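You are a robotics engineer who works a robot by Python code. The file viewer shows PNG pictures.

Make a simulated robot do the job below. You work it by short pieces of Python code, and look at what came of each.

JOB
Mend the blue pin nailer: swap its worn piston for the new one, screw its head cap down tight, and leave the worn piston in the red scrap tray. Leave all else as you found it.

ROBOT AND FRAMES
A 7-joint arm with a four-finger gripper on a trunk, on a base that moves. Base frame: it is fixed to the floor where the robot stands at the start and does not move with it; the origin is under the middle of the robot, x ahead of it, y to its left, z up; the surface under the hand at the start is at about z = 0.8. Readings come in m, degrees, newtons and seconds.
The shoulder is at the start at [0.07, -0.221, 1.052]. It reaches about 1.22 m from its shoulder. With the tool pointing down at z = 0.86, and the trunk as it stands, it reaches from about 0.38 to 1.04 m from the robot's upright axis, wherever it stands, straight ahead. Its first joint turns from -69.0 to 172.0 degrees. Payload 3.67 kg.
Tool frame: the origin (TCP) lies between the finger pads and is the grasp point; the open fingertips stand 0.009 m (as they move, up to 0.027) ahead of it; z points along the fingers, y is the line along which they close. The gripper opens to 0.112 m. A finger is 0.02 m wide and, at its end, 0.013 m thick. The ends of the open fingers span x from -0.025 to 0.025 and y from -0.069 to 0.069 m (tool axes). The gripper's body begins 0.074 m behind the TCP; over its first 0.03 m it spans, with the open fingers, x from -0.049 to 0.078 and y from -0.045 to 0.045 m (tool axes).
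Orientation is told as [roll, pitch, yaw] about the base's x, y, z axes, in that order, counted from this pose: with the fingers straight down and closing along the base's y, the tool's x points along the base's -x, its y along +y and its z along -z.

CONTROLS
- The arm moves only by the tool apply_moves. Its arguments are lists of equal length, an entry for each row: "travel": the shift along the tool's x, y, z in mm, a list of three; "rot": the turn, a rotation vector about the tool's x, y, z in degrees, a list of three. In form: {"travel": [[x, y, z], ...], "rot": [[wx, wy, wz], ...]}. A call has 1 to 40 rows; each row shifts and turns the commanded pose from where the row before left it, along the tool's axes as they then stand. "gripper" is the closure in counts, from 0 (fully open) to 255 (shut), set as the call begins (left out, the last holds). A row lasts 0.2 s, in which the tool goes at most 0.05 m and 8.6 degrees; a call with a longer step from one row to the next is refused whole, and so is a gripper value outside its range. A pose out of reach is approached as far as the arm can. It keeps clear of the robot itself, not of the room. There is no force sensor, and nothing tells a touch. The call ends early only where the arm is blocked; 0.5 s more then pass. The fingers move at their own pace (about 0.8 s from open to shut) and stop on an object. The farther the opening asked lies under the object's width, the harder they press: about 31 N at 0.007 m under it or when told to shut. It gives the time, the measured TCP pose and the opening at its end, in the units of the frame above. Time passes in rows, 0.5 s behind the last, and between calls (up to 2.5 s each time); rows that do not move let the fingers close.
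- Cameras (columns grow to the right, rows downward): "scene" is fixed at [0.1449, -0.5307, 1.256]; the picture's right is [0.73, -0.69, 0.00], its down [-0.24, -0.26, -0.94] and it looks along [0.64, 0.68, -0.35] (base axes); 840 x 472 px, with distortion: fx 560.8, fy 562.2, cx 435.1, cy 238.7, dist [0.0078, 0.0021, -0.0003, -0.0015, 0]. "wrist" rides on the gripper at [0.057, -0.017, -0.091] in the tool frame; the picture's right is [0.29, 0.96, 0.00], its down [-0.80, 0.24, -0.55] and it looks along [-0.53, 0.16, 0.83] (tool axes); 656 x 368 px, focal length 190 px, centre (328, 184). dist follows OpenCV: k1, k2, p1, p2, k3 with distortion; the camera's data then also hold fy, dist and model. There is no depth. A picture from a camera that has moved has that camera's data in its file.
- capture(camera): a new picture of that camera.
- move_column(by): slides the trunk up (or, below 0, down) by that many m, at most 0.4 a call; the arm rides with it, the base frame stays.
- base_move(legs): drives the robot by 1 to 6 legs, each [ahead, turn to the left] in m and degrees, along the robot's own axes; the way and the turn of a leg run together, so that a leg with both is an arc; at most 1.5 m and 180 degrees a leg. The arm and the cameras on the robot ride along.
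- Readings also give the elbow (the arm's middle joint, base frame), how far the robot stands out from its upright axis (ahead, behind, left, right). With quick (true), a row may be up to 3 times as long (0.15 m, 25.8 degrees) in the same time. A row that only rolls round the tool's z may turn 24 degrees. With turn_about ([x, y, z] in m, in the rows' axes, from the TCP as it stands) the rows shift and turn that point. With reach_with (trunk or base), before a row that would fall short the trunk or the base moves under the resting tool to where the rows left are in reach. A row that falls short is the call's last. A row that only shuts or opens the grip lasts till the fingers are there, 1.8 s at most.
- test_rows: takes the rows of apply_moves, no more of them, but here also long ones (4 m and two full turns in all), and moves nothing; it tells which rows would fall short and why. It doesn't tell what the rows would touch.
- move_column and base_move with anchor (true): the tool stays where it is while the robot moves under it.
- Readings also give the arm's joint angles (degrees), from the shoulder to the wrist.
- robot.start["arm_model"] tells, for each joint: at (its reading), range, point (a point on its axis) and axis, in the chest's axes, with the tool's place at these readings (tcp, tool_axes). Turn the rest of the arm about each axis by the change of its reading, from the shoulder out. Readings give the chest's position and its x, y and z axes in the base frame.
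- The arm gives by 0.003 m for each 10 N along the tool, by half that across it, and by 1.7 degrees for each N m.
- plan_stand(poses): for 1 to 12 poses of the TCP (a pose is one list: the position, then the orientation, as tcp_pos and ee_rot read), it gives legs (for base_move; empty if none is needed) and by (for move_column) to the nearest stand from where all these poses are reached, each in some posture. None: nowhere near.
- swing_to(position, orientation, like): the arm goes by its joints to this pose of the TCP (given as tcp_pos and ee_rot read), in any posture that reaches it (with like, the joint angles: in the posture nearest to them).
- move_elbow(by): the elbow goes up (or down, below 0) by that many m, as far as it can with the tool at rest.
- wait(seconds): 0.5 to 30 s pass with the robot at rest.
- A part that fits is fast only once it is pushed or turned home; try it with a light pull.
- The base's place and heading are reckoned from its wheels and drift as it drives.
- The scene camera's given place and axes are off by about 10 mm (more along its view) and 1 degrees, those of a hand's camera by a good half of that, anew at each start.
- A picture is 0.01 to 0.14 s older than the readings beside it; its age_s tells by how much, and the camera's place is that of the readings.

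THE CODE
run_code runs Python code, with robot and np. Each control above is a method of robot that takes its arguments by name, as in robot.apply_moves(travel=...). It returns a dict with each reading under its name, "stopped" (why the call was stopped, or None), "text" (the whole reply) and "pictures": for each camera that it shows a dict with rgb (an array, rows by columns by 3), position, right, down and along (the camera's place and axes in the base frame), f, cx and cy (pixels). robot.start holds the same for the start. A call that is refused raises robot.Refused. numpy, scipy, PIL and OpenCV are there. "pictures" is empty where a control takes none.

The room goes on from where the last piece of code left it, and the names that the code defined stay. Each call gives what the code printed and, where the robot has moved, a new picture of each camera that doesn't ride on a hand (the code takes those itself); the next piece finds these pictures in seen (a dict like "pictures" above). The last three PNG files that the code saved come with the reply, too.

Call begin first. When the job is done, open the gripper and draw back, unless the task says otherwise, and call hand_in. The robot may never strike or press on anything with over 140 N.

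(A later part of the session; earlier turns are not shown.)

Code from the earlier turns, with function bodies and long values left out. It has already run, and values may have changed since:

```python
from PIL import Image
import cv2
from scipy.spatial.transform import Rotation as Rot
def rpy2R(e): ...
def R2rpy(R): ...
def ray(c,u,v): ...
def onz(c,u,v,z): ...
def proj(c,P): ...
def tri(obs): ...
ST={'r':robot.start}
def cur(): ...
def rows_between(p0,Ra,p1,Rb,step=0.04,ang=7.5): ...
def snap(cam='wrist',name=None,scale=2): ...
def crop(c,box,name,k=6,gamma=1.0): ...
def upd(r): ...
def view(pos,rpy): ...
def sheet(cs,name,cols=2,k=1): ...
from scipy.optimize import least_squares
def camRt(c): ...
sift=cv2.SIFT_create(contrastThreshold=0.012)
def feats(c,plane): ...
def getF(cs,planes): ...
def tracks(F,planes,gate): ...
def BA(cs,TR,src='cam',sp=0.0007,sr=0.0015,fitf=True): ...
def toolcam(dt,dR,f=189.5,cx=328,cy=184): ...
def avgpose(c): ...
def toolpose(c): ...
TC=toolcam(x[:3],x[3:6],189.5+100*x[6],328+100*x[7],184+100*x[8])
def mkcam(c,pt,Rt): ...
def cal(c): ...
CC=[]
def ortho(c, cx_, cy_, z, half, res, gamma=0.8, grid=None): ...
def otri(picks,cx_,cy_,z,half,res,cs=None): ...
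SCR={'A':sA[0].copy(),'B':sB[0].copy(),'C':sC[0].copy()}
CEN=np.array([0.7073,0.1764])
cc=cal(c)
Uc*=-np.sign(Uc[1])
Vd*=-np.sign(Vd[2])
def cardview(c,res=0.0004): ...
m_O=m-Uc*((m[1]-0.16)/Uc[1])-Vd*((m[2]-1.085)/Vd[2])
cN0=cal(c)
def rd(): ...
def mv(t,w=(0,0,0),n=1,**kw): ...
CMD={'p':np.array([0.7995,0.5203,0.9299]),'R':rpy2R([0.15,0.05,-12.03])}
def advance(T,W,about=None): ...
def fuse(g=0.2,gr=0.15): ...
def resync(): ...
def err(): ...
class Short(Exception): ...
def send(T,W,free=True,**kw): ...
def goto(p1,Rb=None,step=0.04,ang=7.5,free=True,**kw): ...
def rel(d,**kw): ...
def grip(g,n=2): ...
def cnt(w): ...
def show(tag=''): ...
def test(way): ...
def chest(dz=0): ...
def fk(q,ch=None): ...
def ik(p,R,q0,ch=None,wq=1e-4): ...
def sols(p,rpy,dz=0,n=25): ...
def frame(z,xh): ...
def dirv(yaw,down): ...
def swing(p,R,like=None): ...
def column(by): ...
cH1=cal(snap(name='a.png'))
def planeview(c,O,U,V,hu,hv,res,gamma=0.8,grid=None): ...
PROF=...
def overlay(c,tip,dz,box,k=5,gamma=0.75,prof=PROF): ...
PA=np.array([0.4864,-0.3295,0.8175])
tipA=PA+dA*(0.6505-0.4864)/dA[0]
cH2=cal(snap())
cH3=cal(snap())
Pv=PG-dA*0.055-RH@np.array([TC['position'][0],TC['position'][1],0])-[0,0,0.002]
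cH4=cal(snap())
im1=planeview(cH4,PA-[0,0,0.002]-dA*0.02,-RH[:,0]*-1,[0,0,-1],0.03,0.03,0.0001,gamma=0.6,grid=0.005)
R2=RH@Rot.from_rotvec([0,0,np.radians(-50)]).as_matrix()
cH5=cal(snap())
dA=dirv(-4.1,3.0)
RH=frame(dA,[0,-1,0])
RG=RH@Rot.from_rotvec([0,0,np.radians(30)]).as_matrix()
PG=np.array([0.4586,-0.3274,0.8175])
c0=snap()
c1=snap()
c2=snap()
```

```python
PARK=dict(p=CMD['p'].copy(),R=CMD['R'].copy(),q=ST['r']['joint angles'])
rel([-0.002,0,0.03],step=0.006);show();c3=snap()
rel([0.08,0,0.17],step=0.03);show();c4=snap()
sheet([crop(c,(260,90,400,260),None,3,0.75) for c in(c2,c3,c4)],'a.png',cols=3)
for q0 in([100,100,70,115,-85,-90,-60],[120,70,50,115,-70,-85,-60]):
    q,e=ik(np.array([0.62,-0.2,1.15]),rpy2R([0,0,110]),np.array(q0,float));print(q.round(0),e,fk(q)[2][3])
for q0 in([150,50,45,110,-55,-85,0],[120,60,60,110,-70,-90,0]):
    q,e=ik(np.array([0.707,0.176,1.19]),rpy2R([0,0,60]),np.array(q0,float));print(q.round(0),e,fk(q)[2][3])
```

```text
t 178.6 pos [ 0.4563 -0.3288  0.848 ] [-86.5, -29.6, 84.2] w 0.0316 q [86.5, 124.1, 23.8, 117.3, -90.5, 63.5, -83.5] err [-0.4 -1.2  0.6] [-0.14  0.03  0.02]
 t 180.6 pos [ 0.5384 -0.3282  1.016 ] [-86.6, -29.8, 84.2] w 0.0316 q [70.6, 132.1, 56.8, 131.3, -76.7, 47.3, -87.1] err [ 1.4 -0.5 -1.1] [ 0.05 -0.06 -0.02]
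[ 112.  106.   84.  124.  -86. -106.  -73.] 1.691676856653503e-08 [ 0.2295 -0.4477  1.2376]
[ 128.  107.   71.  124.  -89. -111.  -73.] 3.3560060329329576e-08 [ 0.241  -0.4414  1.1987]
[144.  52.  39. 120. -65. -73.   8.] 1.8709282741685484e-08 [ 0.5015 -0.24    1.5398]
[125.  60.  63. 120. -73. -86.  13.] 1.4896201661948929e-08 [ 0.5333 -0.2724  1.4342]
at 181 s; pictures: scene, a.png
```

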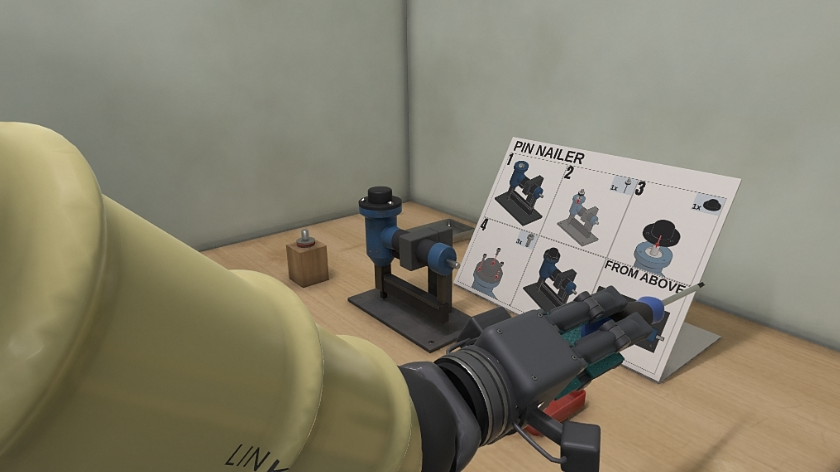

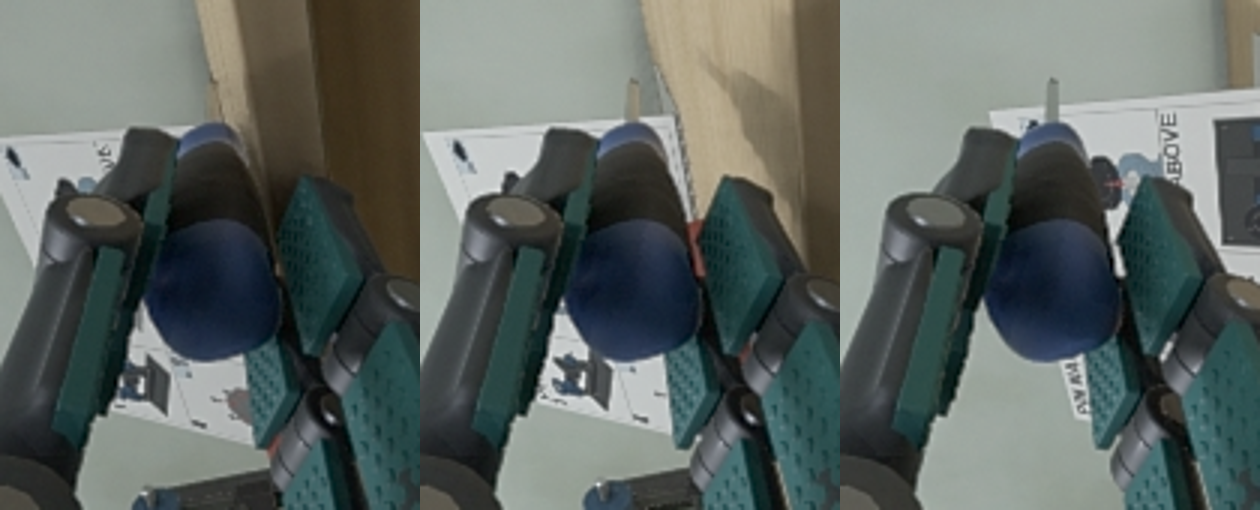

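```python
goto([0.58,-0.33,1.12],step=0.03);show()
TIP=np.array([0,0,0.192])
qa=np.array(ST['r']['joint angles'])
q,e=ik(np.array([0.58,-0.30,1.12]),rpy2R([0,0,110]),np.array([100,112,82,124,-90,-100,-85.]));print(q.round(0),e)
path=[]
for t in np.linspace(0,1,9):
    a,B,pts=fk(qa+(q-qa)*t);path.append(a+B@TIP);print(a.round(3),path[-1].round(3),pts[3].round(2))
path=np.array(path)
if e<1e-4 and path[:,2].min()>0.88 and path[:,0].max()<0.83:
    swing([0.58,-0.30,1.12],[0,0,110],q);show()
    goto([0.60,-0.2,1.25],[0,0,90]);show()
    goto([0.707,0.176,1.25],[0,0,60]);show();print(ST['r']['elbow'])
    snap(name='a.png')
```

```text
t 181.9 pos [ 0.5805 -0.3309  1.1193] [-86.5, -29.8, 84.2] w 0.0316 q [66.0, 135.9, 74.1, 134.8, -64.2, 38.0, -89.8] err [ 0.4 -0.7 -0.6] [0.05 0.02 0.02]
[ 103.  116.   89.  121.  -89. -103.  -87.] 6.40719546718548e-09
[ 0.581 -0.33   1.12 ] [ 0.772 -0.343  1.11 ] [-0.02 -0.4   1.41]
[ 0.611 -0.286  1.096] [ 0.797 -0.262  1.057] [-0.01 -0.41  1.38]
[ 0.627 -0.251  1.076] [ 0.798 -0.197  1.007] [ 0.01 -0.42  1.35]
[ 0.633 -0.227  1.061] [ 0.78  -0.154  0.961] [ 0.02 -0.43  1.33]
[ 0.631 -0.218  1.052] [ 0.75  -0.14   0.923] [ 0.04 -0.44  1.3 ]
[ 0.624 -0.224  1.051] [ 0.713 -0.152  0.897] [ 0.06 -0.44  1.28]
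[ 0.613 -0.242  1.062] [ 0.672 -0.188  0.887] [ 0.09 -0.45  1.26]
[ 0.599 -0.269  1.084] [ 0.628 -0.24   0.897] [ 0.11 -0.45  1.25]
[ 0.58 -0.3   1.12] [ 0.58  -0.3    0.928] [ 0.13 -0.45  1.24]
 t 187.3 pos [ 0.5798 -0.2997  1.1214] [-0.2, -0.1, 110.0] w 0.0316 q [102.4, 116.1, 90.5, 122.1, -88.7, -102.5, -86.1] err [-0.2  0.3  1.4] [ 0.16 -0.15 -0.  ]
 t 189.0 pos [ 0.5992 -0.201   1.2498] [0.0, -0.1, 90.2] w 0.0316 q [104.7, 104.3, 102.1, 123.4, -78.0, -113.8, -51.1] err [-0.6 -0.8 -0.2] [0.08 0.   0.17]
 t 191.6 pos [0.709  0.1753 1.2483] [0.2, -0.1, 60.0] w 0.0316 q [106.1, 61.5, 94.2, 117.5, -74.4, -102.3, 15.8] err [ 1.6 -0.6 -1.4] [0.16 0.1  0.  ]
[0.5579, -0.2688, 1.3584]
at 192 s; pictures: scene, a.png
```

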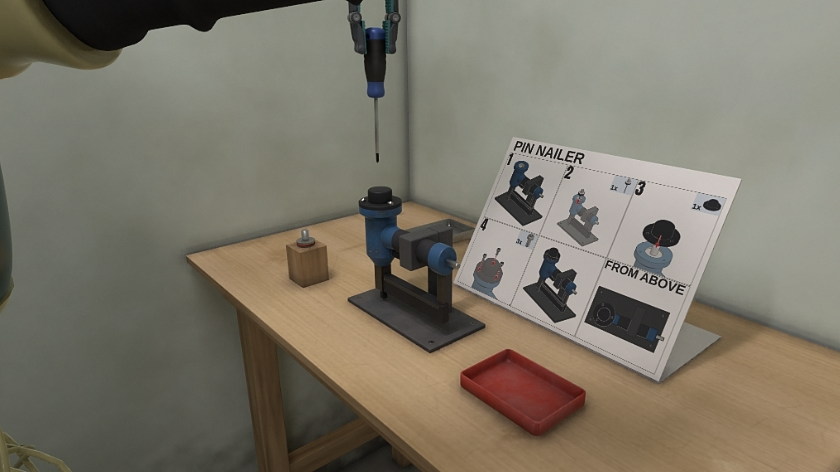

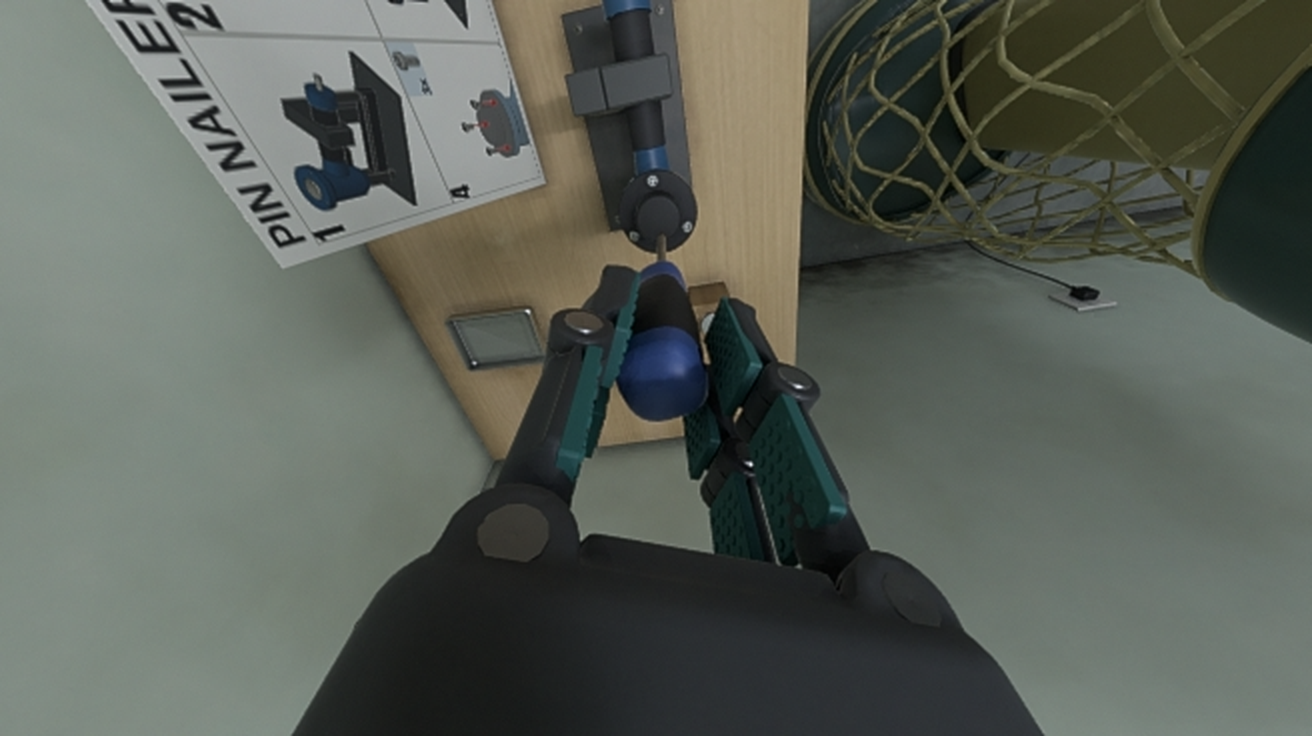

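```python
sc=snap('scene')
Ks=np.array([[sc['f'],0,sc['cx']],[0,sc['fy'],sc['cy']],[0,0,1]]);Ds=np.array(sc['dist'],float)
def undist(c):
    d=dict(c);d['rgb']=cv2.undistort(c['rgb'],Ks,Ds);d.pop('dist',None);return d
# card matches
su=undist(sc)
g1=cv2.cvtColor(cardview(su,0.001),cv2.COLOR_RGB2GRAY)
obj=[];img=[]
k1,d1=sift.detectAndCompute(g1,None)
for cw in [CC[0],CC[1],CC[3],CC[9],CC[10],cc]:
    g2=cv2.cvtColor(cardview(cw,0.001),cv2.COLOR_RGB2GRAY);k2,d2=sift.detectAndCompute(g2,None)
    for m1,m2 in cv2.BFMatcher().knnMatch(d1,d2,k=2):
        a=np.array(k1[m1.queryIdx].pt)-.25;b=np.array(k2[m1.trainIdx].pt)-.25
        if m1.distance<0.7*m2.distance and np.linalg.norm(a-b)<45 and k1[m1.queryIdx].size<12:
            obj.append(m_O+0.001*(b[0]*Uc+b[1]*Vd));img.append(proj(sc,m_O+0.001*(a[0]*Uc+a[1]*Vd)))
print(len(obj))
man=[([0.6681,0.3592,0.901],(250+274/5-.4,170+301/5-.4)),([0.7066,0.5855,0.807],(250+93/5-.4,170+358/5-.4)),([0.7073,0.1764,1.0111],(250+650/5-.4,170+98/5-.4)),([0.694,0.3296,0.8711],(250+384/5-.4,170+379/5-.4)),(SCR['B'],(250+700/5-.4,170+158/5-.4)),(SCR['C'],(250+566/5-.4,170+144/5-.4))]
O_=np.array(obj+[m_[0] for m_ in man]);I_=np.array(img+[m_[1] for m_ in man]);wt=np.r_[np.ones(len(obj)),np.full(len(man),3.)]
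Rs0,ts0=camRt(sc);u_,_,vt=np.linalg.svd(Rs0);Rs0=u_@vt
def scam(x):
    R=Rot.from_rotvec(x[3:6]).as_matrix()@Rs0
    return dict(position=ts0+x[:3],right=R[:,0],down=R[:,1],along=R[:,2],f=sc['f'],fy=sc['fy'],cx=sc['cx'],cy=sc['cy'],dist=Ds)
xs=np.zeros(6)
for fs in(10,2,0.5):
    xs=least_squares(lambda x:((proj(scam(x),O_)-I_)*wt[:,None]).ravel(),xs,loss='cauchy',f_scale=fs).x
SC=scam(xs);e=proj(SC,O_)-I_;print(xs[:3],np.degrees(xs[3:]),np.median(np.linalg.norm(e,axis=1)),e[-6:])
ROLL=[]
def rollrows(deg,step=15):
    n=int(np.ceil(abs(deg)/step));return [[0,0,0]]*n,[[0,0,deg/n]]*n
goto([0.707,0.176,1.225],[0,0,60])
send(*rollrows(140));show()
for k in range(8):
    send([[0,0,0]]*2,[[0,0,0]]*2)
    a=snap('scene');b=snap();ROLL.append((a,b,CMD['p'].copy(),CMD['R'].copy()));show()
    if k<7: send(*rollrows(-45))
sheet([crop(r_[0],(350,70,410,220),None,5) for r_ in ROLL],'a.png',cols=4)
```

```text
734
[ 0.0037  0.0001 -0.0014] [ 0.0651 -0.3194 -0.5916] 0.38632445316870545 [[-0.0765 -0.2803]
 [ 0.166  -0.48  ]
 [ 0.0962 -1.4824]
 [-0.5778 -0.3883]
 [ 0.6673  0.0447]
 [-0.1911 -0.171 ]]
 t 195.3 pos [0.708  0.1762 1.226 ] [0.0, 0.1, -80.0] w 0.0316 q [110.6, 62.2, 85.7, 118.8, -74.8, -97.4, 155.0] err [0.9 0.1 0.7] [ 0.07  0.01 -0.03]
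 t 195.8 pos [0.7076 0.1761 1.226 ] [0.0, 0.2, -79.8] w 0.0316 q [110.6, 62.2, 85.7, 118.8, -74.8, -97.4, 154.9] err [ 0.4 -0.   0.6] [0.14 0.02 0.15]
 t 197.4 pos [0.7076 0.1757 1.2265] [0.1, 0.1, -35.2] w 0.0316 q [108.9, 62.3, 87.8, 118.8, -75.3, -98.3, 110.5] err [ 0.3 -0.3  0.7] [ 0.09  0.05 -0.19]
 t 199.0 pos [0.7065 0.176  1.2258] [0.2, 0.1, 9.8] w 0.0316 q [106.8, 62.2, 90.3, 118.8, -75.6, -99.3, 65.8] err [-0.5  0.1  0. ] [ 0.09  0.13 -0.15]
 t 200.4 pos [0.7064 0.176  1.2257] [0.0, -0.1, 54.7] w 0.0316 q [104.4, 62.3, 93.0, 118.9, -76.3, -100.3, 21.2] err [-0.4  0.1  0. ] [-0.01 -0.06 -0.21]
 t 201.9 pos [0.7071 0.1768 1.2249] [0.0, 0.1, 99.7] w 0.0316 q [103.4, 62.0, 94.7, 118.7, -76.4, -101.4, -23.7] err [ 0.2  0.5 -0.5] [-0.14 -0.01 -0.19]
 t 203.4 pos [0.7068 0.1766 1.2252] [0.0, -0.1, 144.7] w 0.0316 q [101.5, 62.0, 97.1, 118.7, -76.7, -102.3, -68.5] err [-0.1  0.2 -0.2] [ 0.01  0.08 -0.17]
 t 205.0 pos [0.7077 0.1756 1.2261] [-0.1, -0.2, -170.5] w 0.0316 q [100.5, 61.8, 98.7, 118.4, -76.6, -103.2, -113.3] err [ 0.5 -0.5  0.5] [ 0.01  0.17 -0.3 ]
 t 206.4 pos [0.7066 0.1765 1.2253] [-0.2, -0.1, -125.3] w 0.0316 q [98.2, 61.7, 101.1, 118.5, -77.3, -104.2, -158.2] err [-0.5  0.3 -0. ] [-0.02  0.13 -0.11]
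at 206 s; pictures: scene, a.png
```

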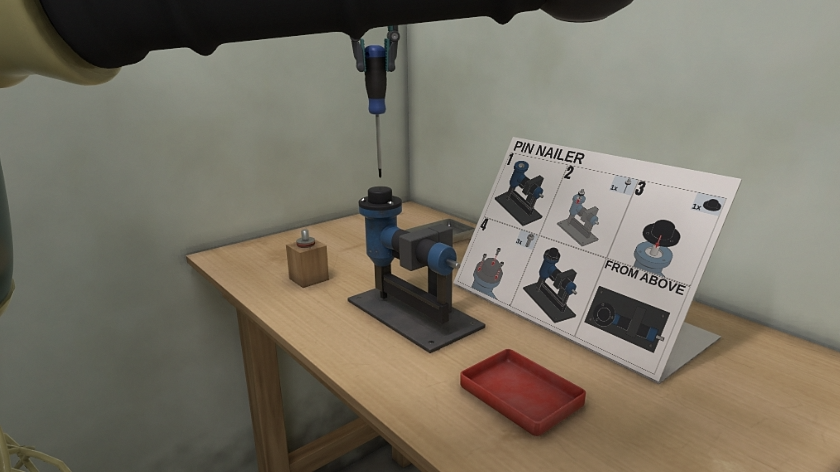

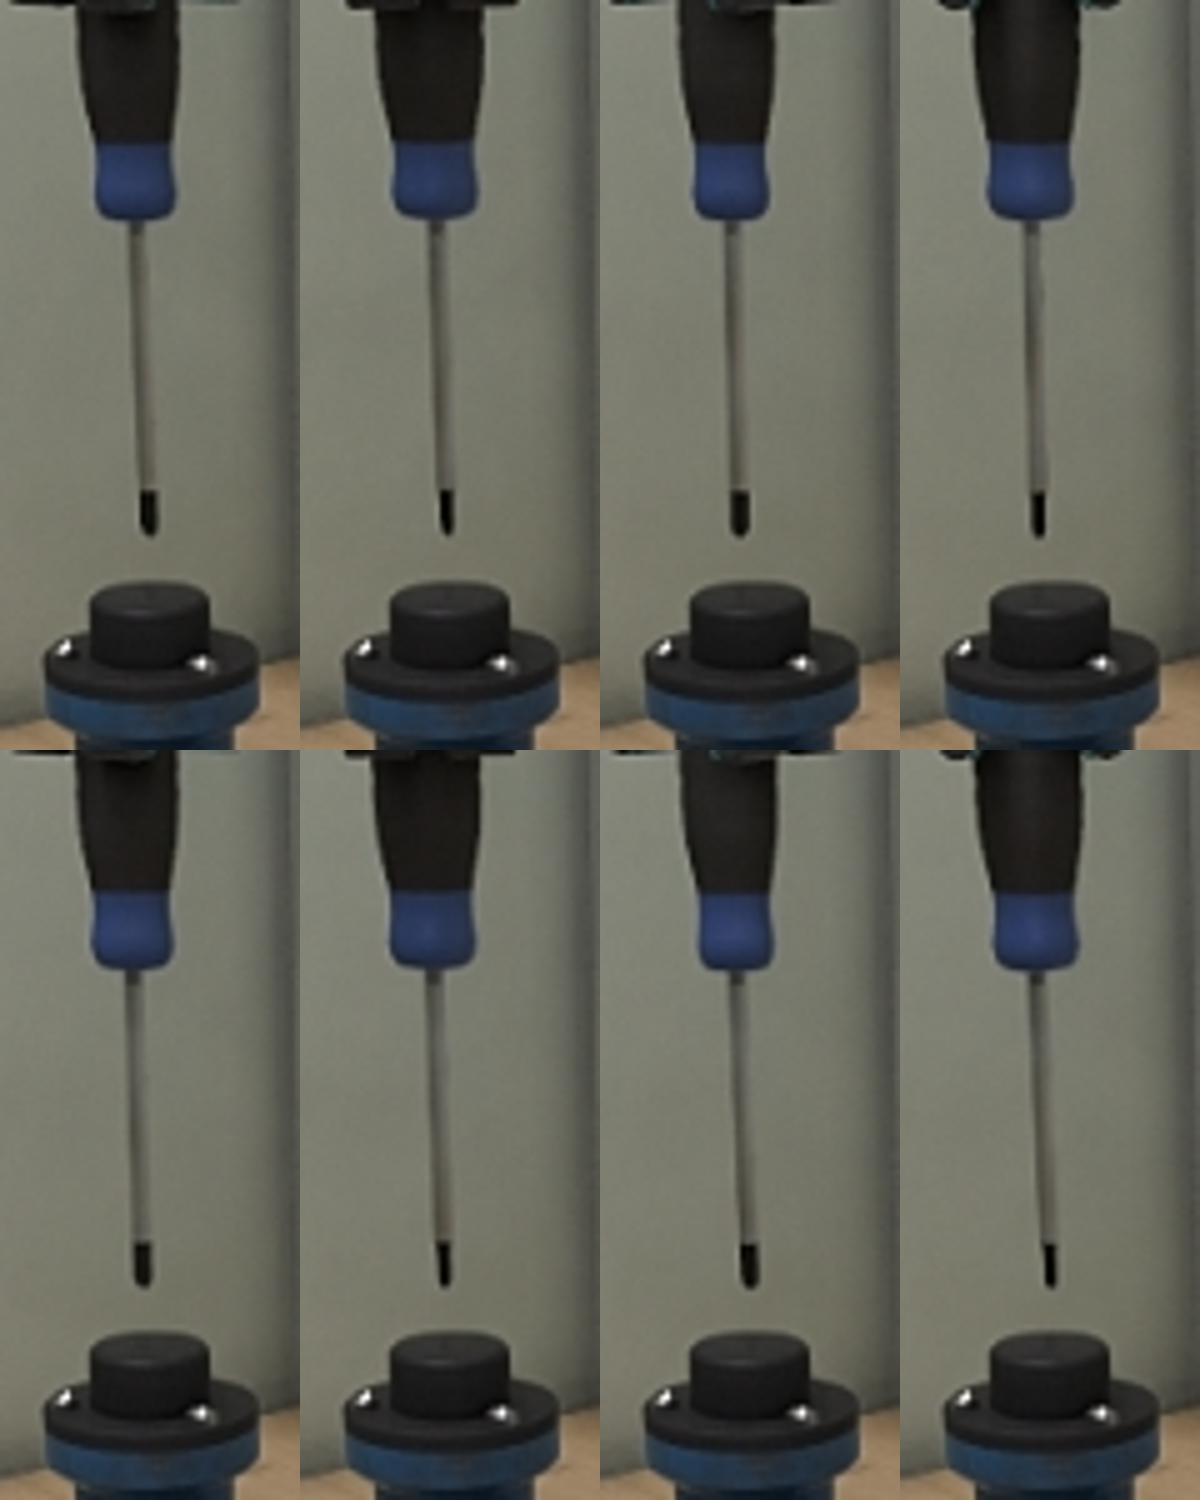

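```python
def lin(a): return (a.astype(float)/255)
def tipmeas(c,u0,v0):
    # black tip against the wall: centroid column, top and bottom rows
    g=lin(c['rgb']).mean(2);u0=int(round(u0));v0=int(round(v0))
    W=g[v0-14:v0+4,u0-6:u0+7];bg=np.median(np.c_[W[:,:2],W[:,-2:]],axis=1)[:,None]
    d=np.clip(1-W/bg,0,1);d[d<0.08]=0
    prof=d.sum(1);return d,prof,u0-6,v0-14
us=[];vs=[];uc=[]
for a,b,p_,R_ in ROLL:
    d,prof,u0,v0=tipmeas(a,379,177)
    rows=[i for i in range(len(prof)) if 169<=v0+i<=174]
    us.append((d[rows]@np.arange(13)).sum()/d[rows].sum()+u0)
    g=lin(a['rgb']);W=g[101:109,362:392,0];bg=np.median(np.c_[W[:,:3],W[:,-3:]],axis=1)[:,None];dd=np.clip((1-W/bg)/0.45,0,1);dd[dd<0.15]=0
    uc.append((dd@np.arange(30)).sum()/dd.sum()+362)
    print(prof.round(1))
print(np.round(us,2),np.round(uc,2))
# cap dome and flange centre in the same pictures
g=np.mean([lin(r_[0]['rgb']) for r_ in ROLL],0)
def edges(row,a,b,ch=0):
    s_=g[row,a:b,ch];d=np.abs(np.diff(s_));i=d.argmax();w=d[max(0,i-1):i+2];return a+0.5+(w*np.arange(max(0,i-1),i+2)[:len(w)]).sum()/w.sum()
for row,z in((191,1.005),(193,1.002),(204,0.985),(208,0.978)):
    l,r_=(edges(row,363,372),edges(row,387,397)) if row<196 else (edges(row,354,363),edges(row,398,407))
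    print(row,l,r_,(l+r_)/2,proj(SC,np.array([*CEN,z])))
for nm,U,zz in(('tip',us,0.184),('collar',uc,0.08)):
    def f(x): return np.array([proj(SC,np.array([0.707,0.176,1.2253])+R_@np.array([x[0],x[1],zz]))[0]+x[2] for a,b,p_,R_ in ROLL])-U
    s_=least_squares(f,[0,0,0],x_scale=[1e-3,1e-3,1]);print(nm,s_.x*[1000,1000,1],s_.fun.round(2))
print([proj(SC,np.array([0.707,0.176,1.2253-z]))[1] for z in(0.185,0.19,0.195)])
Image.fromarray(np.hstack([np.array(crop(r_[1],(318,105,344,135),None,12,0.7)) for r_ in ROLL[:4]])).save('a.png')
print(proj(TC,np.array([[0,0,0.192],[0.002,0,0.192],[0,0.002,0.192],[0,0,0.194]])))
```

```text
[1.  1.  0.9 0.7 0.6 2.3 3.1 3.  3.  3.  3.1 3.1 2.7 2.  0.4 0.  0.  0. ]
[0.9 0.9 1.  1.  1.1 2.4 2.5 2.4 2.4 2.4 2.5 2.3 2.1 1.4 0.2 0.  0.  0. ]
[0.9 1.  1.  1.  0.7 2.4 3.2 3.1 3.1 3.  3.  3.1 3.1 2.4 0.6 0.  0.  0. ]
[1.1 1.1 1.1 1.1 1.1 1.7 2.5 2.5 2.4 2.4 2.4 2.4 2.4 2.  0.8 0.  0.  0. ]
[0.8 0.8 0.9 0.9 0.7 1.9 3.1 3.  2.9 2.9 3.  3.1 2.9 2.4 0.7 0.  0.  0. ]
[1.2 1.2 1.3 1.1 1.  1.9 2.6 2.4 2.2 2.3 2.3 2.3 2.2 1.8 0.6 0.  0.  0. ]
[1.  0.9 0.9 1.  0.8 1.4 3.2 3.1 3.1 3.1 3.  3.  2.9 2.6 1.2 0.  0.  0. ]
[0.9 0.9 0.9 0.9 0.8 1.4 2.6 2.3 2.2 2.1 2.2 2.2 2.2 2.  0.9 0.  0.  0. ]
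[379.24 378.86 377.52 377.14 378.01 378.36 379.35 379.58] [376.55 376.54 375.7  375.58 375.96 376.03 376.64 376.68]
191 367.3279569892473 391.53301237964234 379.4304846844448 [379.8127 191.3042]
193 367.39401496259353 391.52564102564105 379.4598279941173 [379.8698 193.062 ]
204 358.2918552036199 401.1931964056483 379.74252580463406 [380.1904 202.9482]
208 358.7071611253197 401.31995133819953 380.0135562317596 [380.321  206.9825]
tip [-0.1463  1.9204 -0.5112] [ 0.12 -0.26  0.14  0.16 -0.3   0.17 -0.05  0.  ]
collar [-0.1498  0.8663 -0.7133] [ 0.11 -0.23  0.15  0.06 -0.17  0.14 -0.1   0.04]
[np.float64(170.3880169821379), np.float64(173.39667940433705), np.float64(176.39382077073446)]
[[328.9779 116.316 ]
 [329.3654 115.0201]
 [330.2301 116.7077]
 [328.9705 115.977 ]]
at 206 s; pictures: a.png
```

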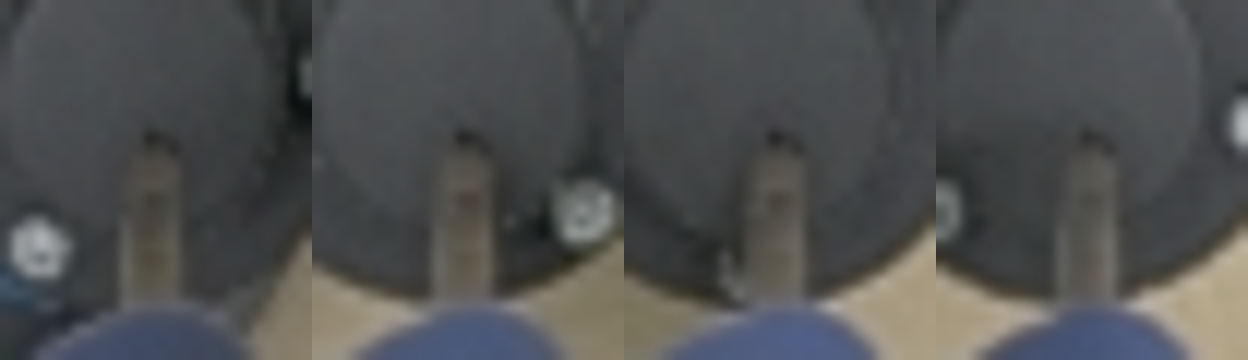

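```python
TIP=np.array([-0.00015,0.0020,0.195])
YAW0=-3.45
SCR={k:np.array([CEN[0]+0.0286*np.cos(np.radians(YAW0+a)),CEN[1]+0.0286*np.sin(np.radians(YAW0+a)),0.9942]) for k,a in(('A',30),('B',-90),('C',150))};print(SCR)
def tipnow(): return CMD['p']+CMD['R']@TIP
def tipread():
    p,R=cur();return p+R@TIP
def yawnow(): return R2rpy(CMD['R'])[2]
def tipgo(P,yaw=None,**kw):
    R=CMD['R'] if yaw is None else rpy2R([0,0,yaw])
    return goto(np.array(P)-R@TIP,R,**kw)
def turn(deg,dz=0.0,step=15,free=False,tail=1):
    # deg>0: anticlockwise seen from above; dz: rise of the tip in m
    n=max(1,int(np.ceil(abs(deg)/step)))
    return send([[0,0,-dz*1000/n]]*n+[[0,0,0]]*tail,[[0,0,-deg/n]]*n+[[0,0,0]]*tail,free=free,turn_about=[float(TIP[0]),float(TIP[1]),float(TIP[2])])
def scal(c):
    d=dict(SC);d['rgb']=c['rgb'];d['cx']=SC['cx']-0.42;return d
def look(name='a.png',k=10,extra=None):
    a=snap('scene');b=snap()
    i1=np.array(crop(a,(352,170,408,222),None,k,0.7));cb=cal(b)
    i2=ortho(cb,*CEN,0.9942,0.042,0.00015,0.7)
    if name: sheet([i1,i2],name)
    return a,b
turn(-283,free=True);show()
tipgo(SCR['B']+[0,0,0.035],-48.5);tipgo(SCR['B']+[0,0,0.004],-48.5,step=0.008);show()
a,b=look();print(tipread(),proj(scal(a),SCR['B']),proj(scal(a),tipnow()))
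```

```text
{'A': array([0.7329, 0.1892, 0.9942]), 'B': array([0.7056, 0.1479, 0.9942]), 'C': array([0.6834, 0.1922, 0.9942])}
 t 210.9 pos [0.7076 0.1734 1.2261] [0.0, 0.1, -47.9] w 0.0316 q [111.6, 62.3, 85.1, 118.6, -74.4, -97.6, 122.7] err [ 0.5 -0.3  0.6] [ 0.02 -0.02  0.25]
 t 214.1 pos [0.7058 0.1466 1.193 ] [0.1, 0.1, -48.4] w 0.0316 q [111.1, 65.9, 82.3, 120.8, -76.7, -95.5, 121.2] err [ 1.5 -0.  -0.2] [ 0.12 -0.01  0.08]
[0.7074 0.1483 0.998 ] [389.8493 201.3981] [389.9376 198.9925]
at 214 s; pictures: scene, a.png
```

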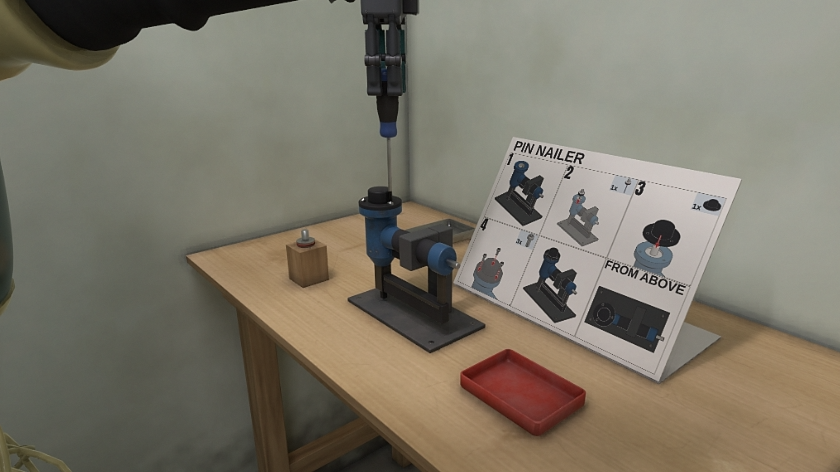

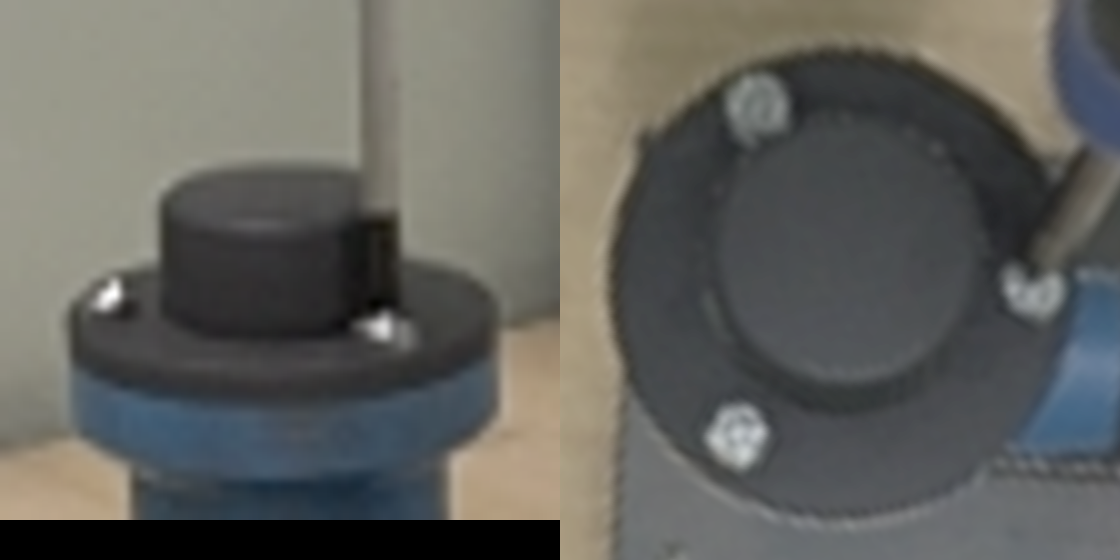

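```python
from scipy.ndimage import map_coordinates,gaussian_filter
def circfit(cb,cen,z,r0,band=0.0025,sign=1,arcs=None,fitr=False,dbg=None,chan=0):
    # edge points on a level circle, dark inside when sign=1
    g=lin(cb['rgb'])[:,:,chan];cen=np.array(cen,float)[:2].copy();r=r0
    ang=np.radians(np.arange(0,360,3.));
    if arcs is not None: ang=np.array([a for a in ang if arcs(np.degrees(a))])
    U=np.c_[np.cos(ang),np.sin(ang)]
    for it in range(2):
        rr=np.linspace(-band,band,41)
        P_=cen+U[:,None,:]*(r+rr)[None,:,None];uv=proj(cb,np.c_[P_.reshape(-1,2),np.full(P_.shape[0]*41,z)])
        S_=map_coordinates(g,[uv[:,1],uv[:,0]],order=3,mode='nearest').reshape(-1,41)
        G=np.gradient(gaussian_filter(S_,(0,1.5)),axis=1);G=G*sign if sign else abs(G)
        i=G[:,3:-3].argmax(1)+3;st=G[np.arange(len(i)),i];ok=(st>max(0.25*np.percentile(st,80),0.001))&(i>3)&(i<37)
        k=np.arange(len(i));a_,b_,c_=G[k,i-1],G[k,i],G[k,i+1];off=0.5*(a_-c_)/(a_-2*b_+c_-1e-12)
        E=(cen+U*(r+rr[i]+np.clip(off,-1,1)*(rr[1]-rr[0]))[:,None])[ok]
        f=lambda x:np.r_[(np.linalg.norm(E-x[:2],axis=1)-x[2])*1000,(x[2]-r0)*(30 if fitr else 3000)]
        s_=least_squares(f,[*cen,r],loss='cauchy',f_scale=0.25,x_scale=1e-3);cen=s_.x[:2];r=s_.x[2]
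    return cen,r,int((abs(s_.fun[:-1])<0.4).sum()),E
for c_ in CC[3:10]+[cN0]+[cal(r_[1]) for r_ in ROLL]:
    ce,r_,n_,E=circfit(c_,CEN,0.9894,0.0355,fitr=True);print(((ce-CEN)*1000).round(2),round(r_*1000,2),n_,end=' | ')
print()
cb=cal(b);ce,r_,n_,E=circfit(cb,CEN,0.9894,0.0355,fitr=True);print((ce-CEN)*1000,r_,n_,(cb['pt']+cb['Rt']@TIP-SCR['B'])*1000)
```

```text
[0.15 0.03] 36.03 65 | [-0.08  0.21] 36.05 64 | [-0.08  0.38] 36.18 90 | [-0.25  0.15] 36.09 95 | [0.11 0.26] 35.88 99 | [-0.22 -0.08] 35.99 94 | [0.32 0.17] 36.15 66 | [-0.57  0.27] 36.07 58 | [ 0.38 -0.47] 36.13 77 | [-0.44 -0.27] 36.04 70 | [-0.27 -0.23] 35.92 90 | [ 0.05 -0.2 ] 35.83 68 | [-0.07  0.25] 35.72 85 | [0.85 0.07] 35.8 85 | [ 0.34 -0.5 ] 35.97 81 | [-0.69 -0.31] 36.03 67 | 
[ 0.6191 -0.2723] 0.03590685525424844 94 [1.7269 0.4132 3.6301]
at 214 s; pictures: none, as the robot has not moved
```

```python
ZF=0.9894
def vistip(b=None):
    b=b or snap();cb=cal(b);ce,r_,n_,E=circfit(cb,CEN,ZF,0.036)
    t=cb['pt']+cb['Rt']@TIP;t[:2]-=ce-CEN;return t,n_
def centre(P,tol=0.0004,n=3):
    for i in range(n):
        t,n_=vistip();e=t[:2]-P[:2];print('  off',(e*1000).round(2),n_)
        if np.linalg.norm(e)<tol or n_<35: break
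        rel([-e[0]*0.9,-e[1]*0.9,0],free=False)
centre(SCR['B'])
def zstep(dz):
    send([[0,0,-dz*1000],[0,0,0]],[[0,0,0]]*2,free=False)
def stat(tag=''):
    t,n_=vistip();e,er=err()
    print(tag,'cmdz %.1f'%((tipnow()[2]-0.9942)*1000),'vis',((t-SCR[CURS])*1000).round(1),'err',e,er,'j7',ST['r']['joint angles'][6],'w',ST['r']['gripper_width'])
CURS='B'
for i in range(10):
    zstep(-0.001);stat()
a,b=look()
```

```text
off [1.1  0.67] 95
  off [ 0.06 -0.27] 89
 cmdz 3.0 vis [-0.2 -0.3  2.6] err [-1.2 -0.4  0.1] [ 0.12 -0.01  0.08] j7 121.2 w 0.0316
 cmdz 2.0 vis [ 0.1 -1.   1.8] err [ 0.2 -0.9  0.1] [ 0.12 -0.01  0.08] j7 121.2 w 0.0316
 cmdz 1.0 vis [ 0.4 -0.4  1. ] err [ 0.3 -0.9 -0.6] [ 0.12 -0.01  0.08] j7 121.1 w 0.0316
 cmdz -0.0 vis [ 0.  -1.   0.4] err [ 0.5 -0.7  0.4] [ 0.12 -0.01  0.08] j7 121.1 w 0.0316
 cmdz -1.0 vis [ 0.1 -0.6 -0.7] err [0.6 0.1 0.8] [ 0.11 -0.15  0.08] j7 121.1 w 0.0316
 cmdz -2.0 vis [ 0.3 -0.2 -1.2] err [0.4 0.3 1.4] [ 0.18 -0.22  0.08] j7 121.2 w 0.0316
 cmdz -3.0 vis [ 0.2  0.1 -0.9] err [-1.2 -0.7  2.1] [ 0.1  -0.29  0.09] j7 121.2 w 0.0316
 cmdz -4.0 vis [ 0.5  0.1 -1.8] err [-0.5  0.2  1.8] [ 0.03 -0.36  0.29] j7 121.3 w 0.0316
 cmdz -5.0 vis [ 0.5  0.1 -1.9] err [-0.2 -0.   2.7] [ 0.1  -0.29  0.29] j7 121.2 w 0.0316
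 cmdz -6.0 vis [ 0.4  0.  -2.7] err [-1.1  0.9  2.9] [-0.1  -0.21 -0.01] j7 121.3 w 0.0316
at 220 s; pictures: scene, a.png
```

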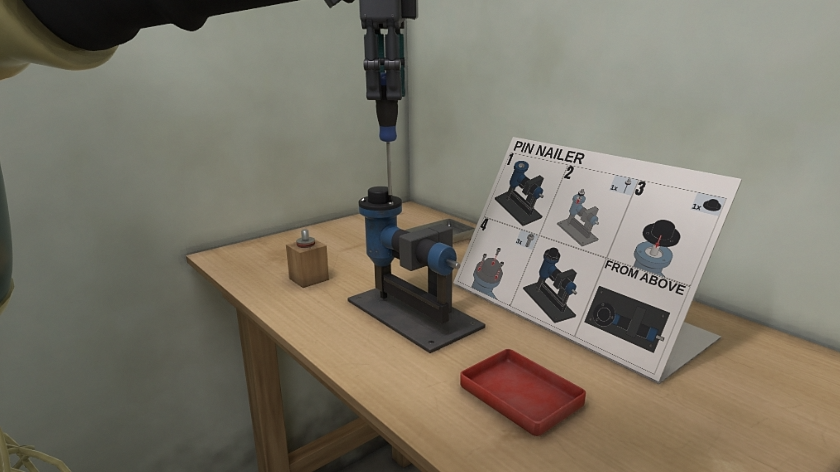

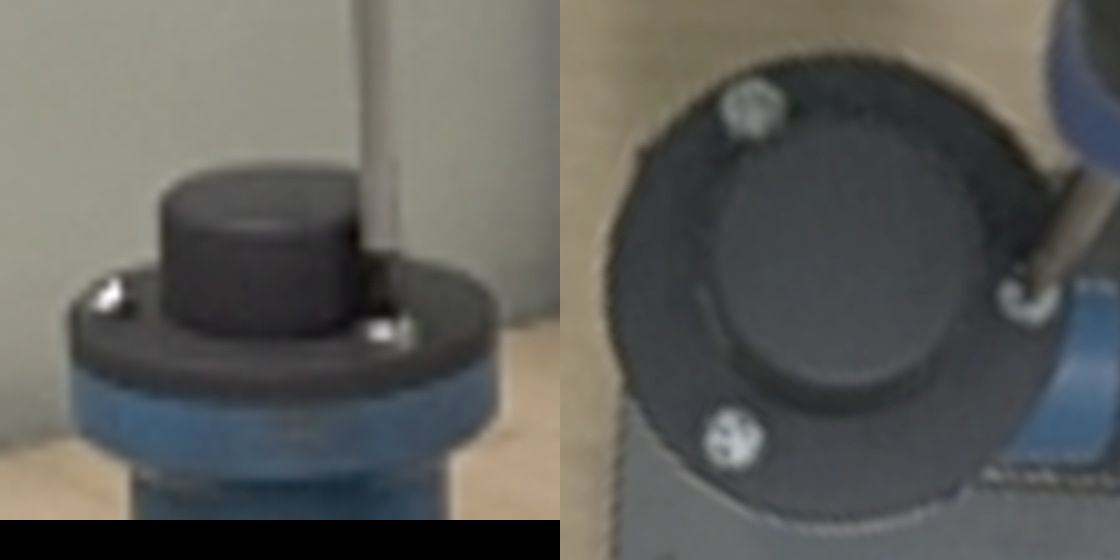

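```python
zstep(-0.001);stat()
pics=[]
for d in(3,3,4,10,10,15):
    turn(d);stat('turn %d'%d)
a,b=look()
```

```text
cmdz -7.0 vis [ 0.5  0.  -2.7] err [-0.8  0.8  3.9] [-0.04 -0.28  0.19] j7 121.3 w 0.0316
turn 3 cmdz -7.0 vis [ 0.3  0.  -2. ] err [-0.5  1.7  5.2] [-0.24 -0.35  0.19] j7 118.4 w 0.0316
turn 3 cmdz -7.0 vis [ 0.2  0.  -1.8] err [-0.2  1.7  5.2] [-0.29 -0.29  0.28] j7 115.2 w 0.0316
turn 4 cmdz -7.0 vis [ 0.2  0.2 -2.2] err [0.3 0.4 5.2] [ 0.29 -0.25  0.18] j7 111.0 w 0.0316
turn 10 cmdz -7.0 vis [ 0.3  0.3 -1.9] err [ 0.  -1.1  5.6] [ 0.11 -0.18  0.09] j7 101.1 w 0.0316
turn 10 cmdz -7.0 vis [ 0.2  0.4 -1.9] err [-1.  -0.9  5.7] [ 0.39 -0.35  0.39] j7 91.0 w 0.0316
turn 15 cmdz -7.0 vis [ 0.5  0.3 -1.9] err [0.4 0.4 4.9] [-0.12  0.11  0.29] j7 75.9 w 0.0316
at 225 s; pictures: scene, a.png
```

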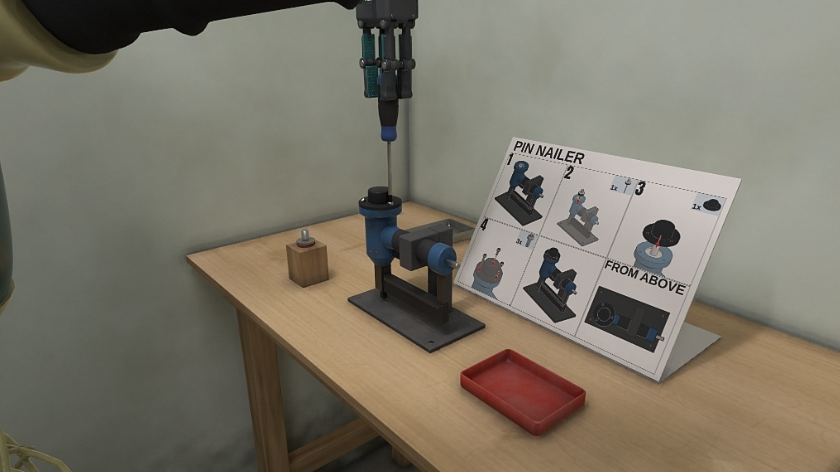

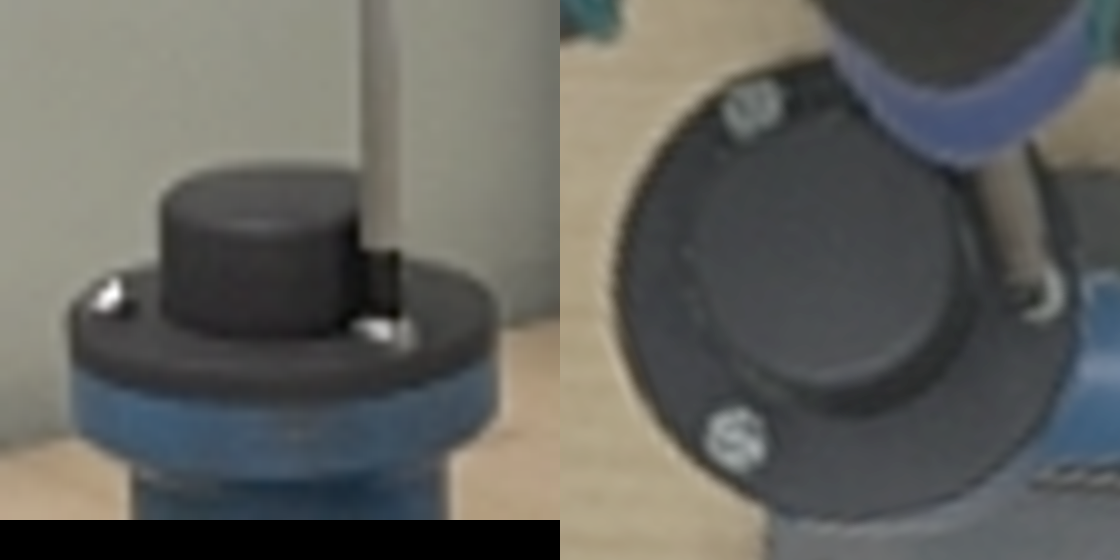

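```python
def zscene(a=None):
    a=a or snap('scene');ca=scal(a);t=tipnow();P0=np.array([t[0],t[1],tipread()[2]+0.1125]);u,v=proj(ca,P0)
    g=lin(a['rgb']);u0,v0=int(round(u)),int(round(v))
    W=g[v0-14:v0+15,u0-12:u0+13];bl=np.clip((W[:,:,2]-W[:,:,0]-0.03)/0.12,0,1)
    uc=(bl.sum(0)@np.arange(25))/bl.sum()+u0-12;vc=(bl.sum(1)@np.arange(29))/bl.sum()+v0-14
    dv=proj(ca,P0+[0,0,0.001])[1]-v
    return (P0[2]-0.1125-0.9942)*1000+(vc-v)/dv,(uc-u)*1.62
def stat(tag=''):
    t,n_=vistip();e,er=err();zs=zscene()
    print(tag,'cmdz %.1f'%((tipnow()[2]-0.9942)*1000),'zs %.2f lat %.1f'%zs,'vis',((t-SCR[CURS])*1000).round(1),'err',e,er,'j7',ST['r']['joint angles'][6],'w',ST['r']['gripper_width'])
    return zs[0]
stat()
for d in(45,45,45,45,45):
    turn(d);stat('turn %d'%d)
a,b=look()
```

```text
cmdz -7.0 zs -1.78 lat -0.2 vis [ 0.5  0.4 -1.9] err [0.4 0.4 4.9] [-0.12  0.11  0.29] j7 75.9 w 0.0316
turn 45 cmdz -7.0 zs -1.66 lat 0.5 vis [-0.1 -0.1 -1.4] err [-1.2 -0.9  5.5] [ 0.39 -0.31  0.19] j7 31.0 w 0.0316
turn 45 cmdz -7.0 zs -1.31 lat -0.1 vis [-0.1  0.2 -1.7] err [-0.9 -0.3  5.1] [ 0.27 -0.22  0.38] j7 -14.0 w 0.0316
turn 45 cmdz -7.0 zs -1.07 lat -1.0 vis [ 0.1 -0.5 -1.9] err [-1.3  0.7  4.8] [-0.4  -0.47 -0.01] j7 -57.9 w 0.0316
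turn 45 cmdz -7.0 zs -0.99 lat -2.8 vis [-0.7  0.1 -1.3] err [-0.8  1.2  6. ] [-0.22  0.01 -0.01] j7 -102.9 w 0.0316
turn 45 cmdz -7.0 zs -1.01 lat -2.9 vis [-0.7 -0.5 -2.3] err [-1.1  0.9  4.5] [-0.25 -0.2   0.08] j7 -147.8 w 0.0316
at 230 s; pictures: scene, a.png
```

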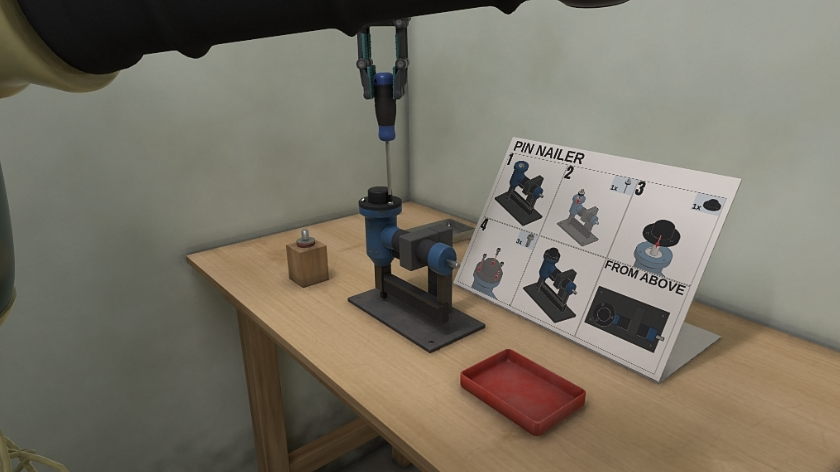

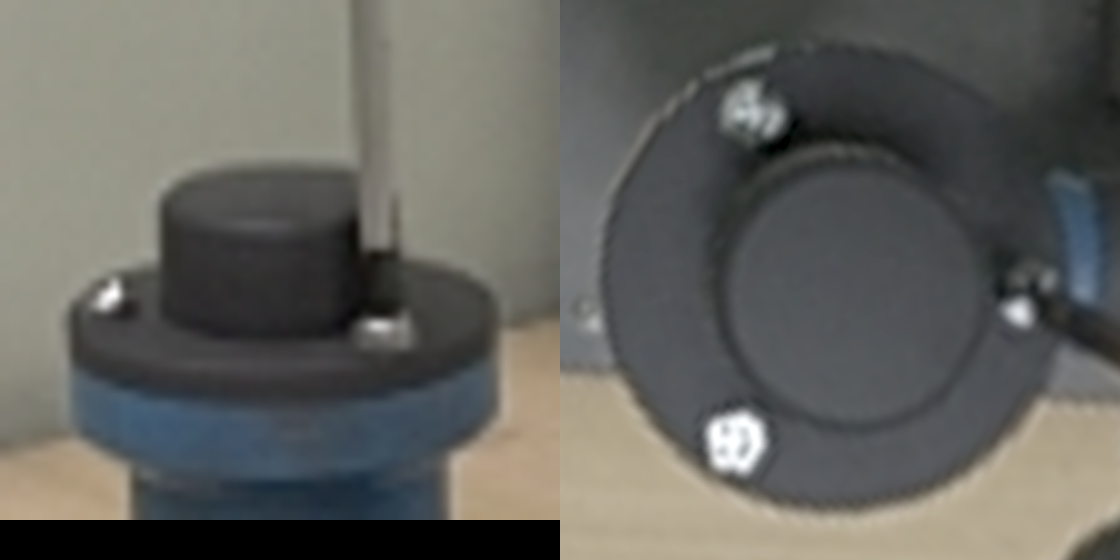

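```python
def tipz(z,step=0.004,xy=None):
    t=tipnow();P_=t.copy();P_[2]=0.9942+z/1000
    if xy is not None: P_[:2]=xy
    return goto(CMD['p']+P_-t,step=step,free=False)
def rewind(deg,z):
    tipz(z);turn(deg,step=22.5,free=True)
def stroke_out(zseat,press=4.0):
    rewind(-270,zseat+6.5)
    centre(SCR[CURS],tol=0.0006,n=2)
    tipz(zseat-press,step=0.003);z0=stat(' seat')
    turn(270,dz=0.0006,step=15);z1=stat(' end ')
    return z0,z1
z0,z1=stroke_out(-1.3)
a1,b1=look(None)
z0,z1=stroke_out(z1-0.3)
a,b=look()
```

```text
off [-0.57 -0.76] 90
  off [-0.05  0.2 ] 85
 seat cmdz -5.3 zs -1.43 lat -1.1 vis [ 0.8 -0.2 -1.9] err [-0.5  1.1  3. ] [-0.17 -0.28  0.34] j7 120.5 w 0.0316
 end  cmdz -4.7 zs -0.41 lat -2.8 vis [ 0.7 -0.3 -2.1] err [-1.   0.1  2.7] [-0.03 -0.29 -0.16] j7 -147.5 w 0.0316
  off [-0.25 -0.52] 91
 seat cmdz -4.7 zs -0.78 lat -1.7 vis [ 0.5  0.3 -1.4] err [-0.3  1.3  2.6] [-0.05 -0.09 -0.11] j7 120.7 w 0.0316
 end  cmdz -4.1 zs 0.27 lat -2.9 vis [ 0.2 -0.2 -0.8] err [0.2 0.7 3.1] [-0.13 -0.15 -0.11] j7 -147.8 w 0.0316
at 249 s; pictures: scene, a.png
```

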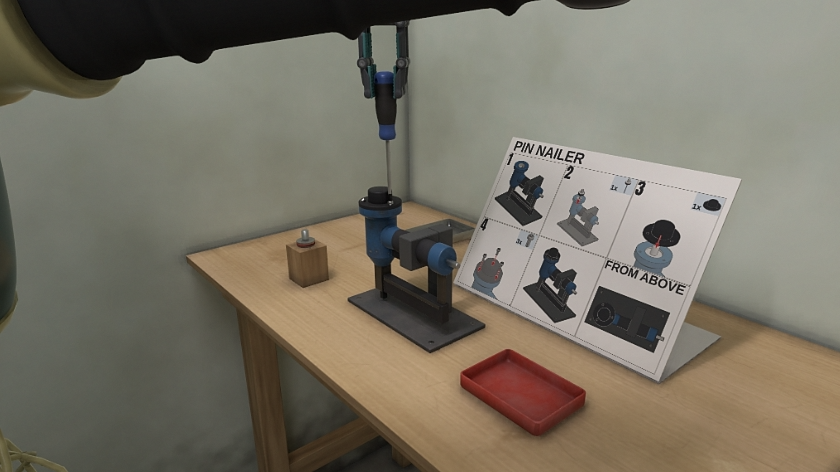

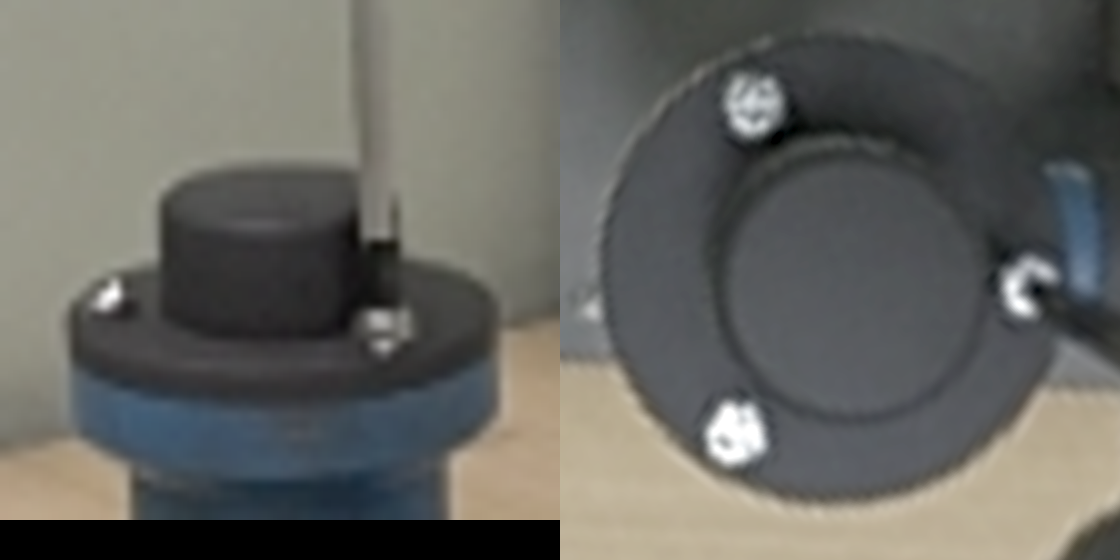

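```python
def scrop(a,k=8): return np.array(crop(a,(352,165,408,215),None,k,0.7))
def stroke_out(zseat,press=4.0,ims=None):
    tipz(zseat+6.5)
    if ims is not None: ims.append(scrop(snap('scene')))
    turn(-270,step=22.5,free=True)
    centre(SCR[CURS],tol=0.0006,n=2)
    tipz(zseat-press,step=0.003);z0=stat(' seat')
    turn(270,dz=0.0006,step=15);z1=stat(' end ')
    if ims is not None: ims.append(scrop(snap('scene')))
    return z0,z1
ims=[]
for k in range(2):
    z0,z1=stroke_out(z1-0.3,ims=ims)
sheet(ims,'a.png',cols=2)
```

```text
off [ 0.07 -0.14] 92
 seat cmdz -4.0 zs -0.11 lat -1.3 vis [ 0.6  0.1 -0.4] err [-1.   0.1  4.5] [-0.06 -0.23 -0.18] j7 120.7 w 0.0316
 end  cmdz -3.4 zs 0.76 lat -2.6 vis [ 0.2 -0.2 -0.4] err [-0.9 -0.1  3.4] [-0.28 -0.28  0.22] j7 -148.3 w 0.0316
  off [ 0.11 -0.13] 90
 seat cmdz -3.5 zs 0.41 lat -1.5 vis [ 0.7  0.5 -0.6] err [-1.5 -0.4  3.3] [-0.06 -0.38 -0.23] j7 120.6 w 0.0316
 end  cmdz -2.9 zs 1.42 lat -3.2 vis [ 0.3 -0.4  0.5] err [-0.2  0.7  4.1] [-0.28 -0.43 -0.33] j7 -147.7 w 0.0316
at 267 s; pictures: scene, a.png
```

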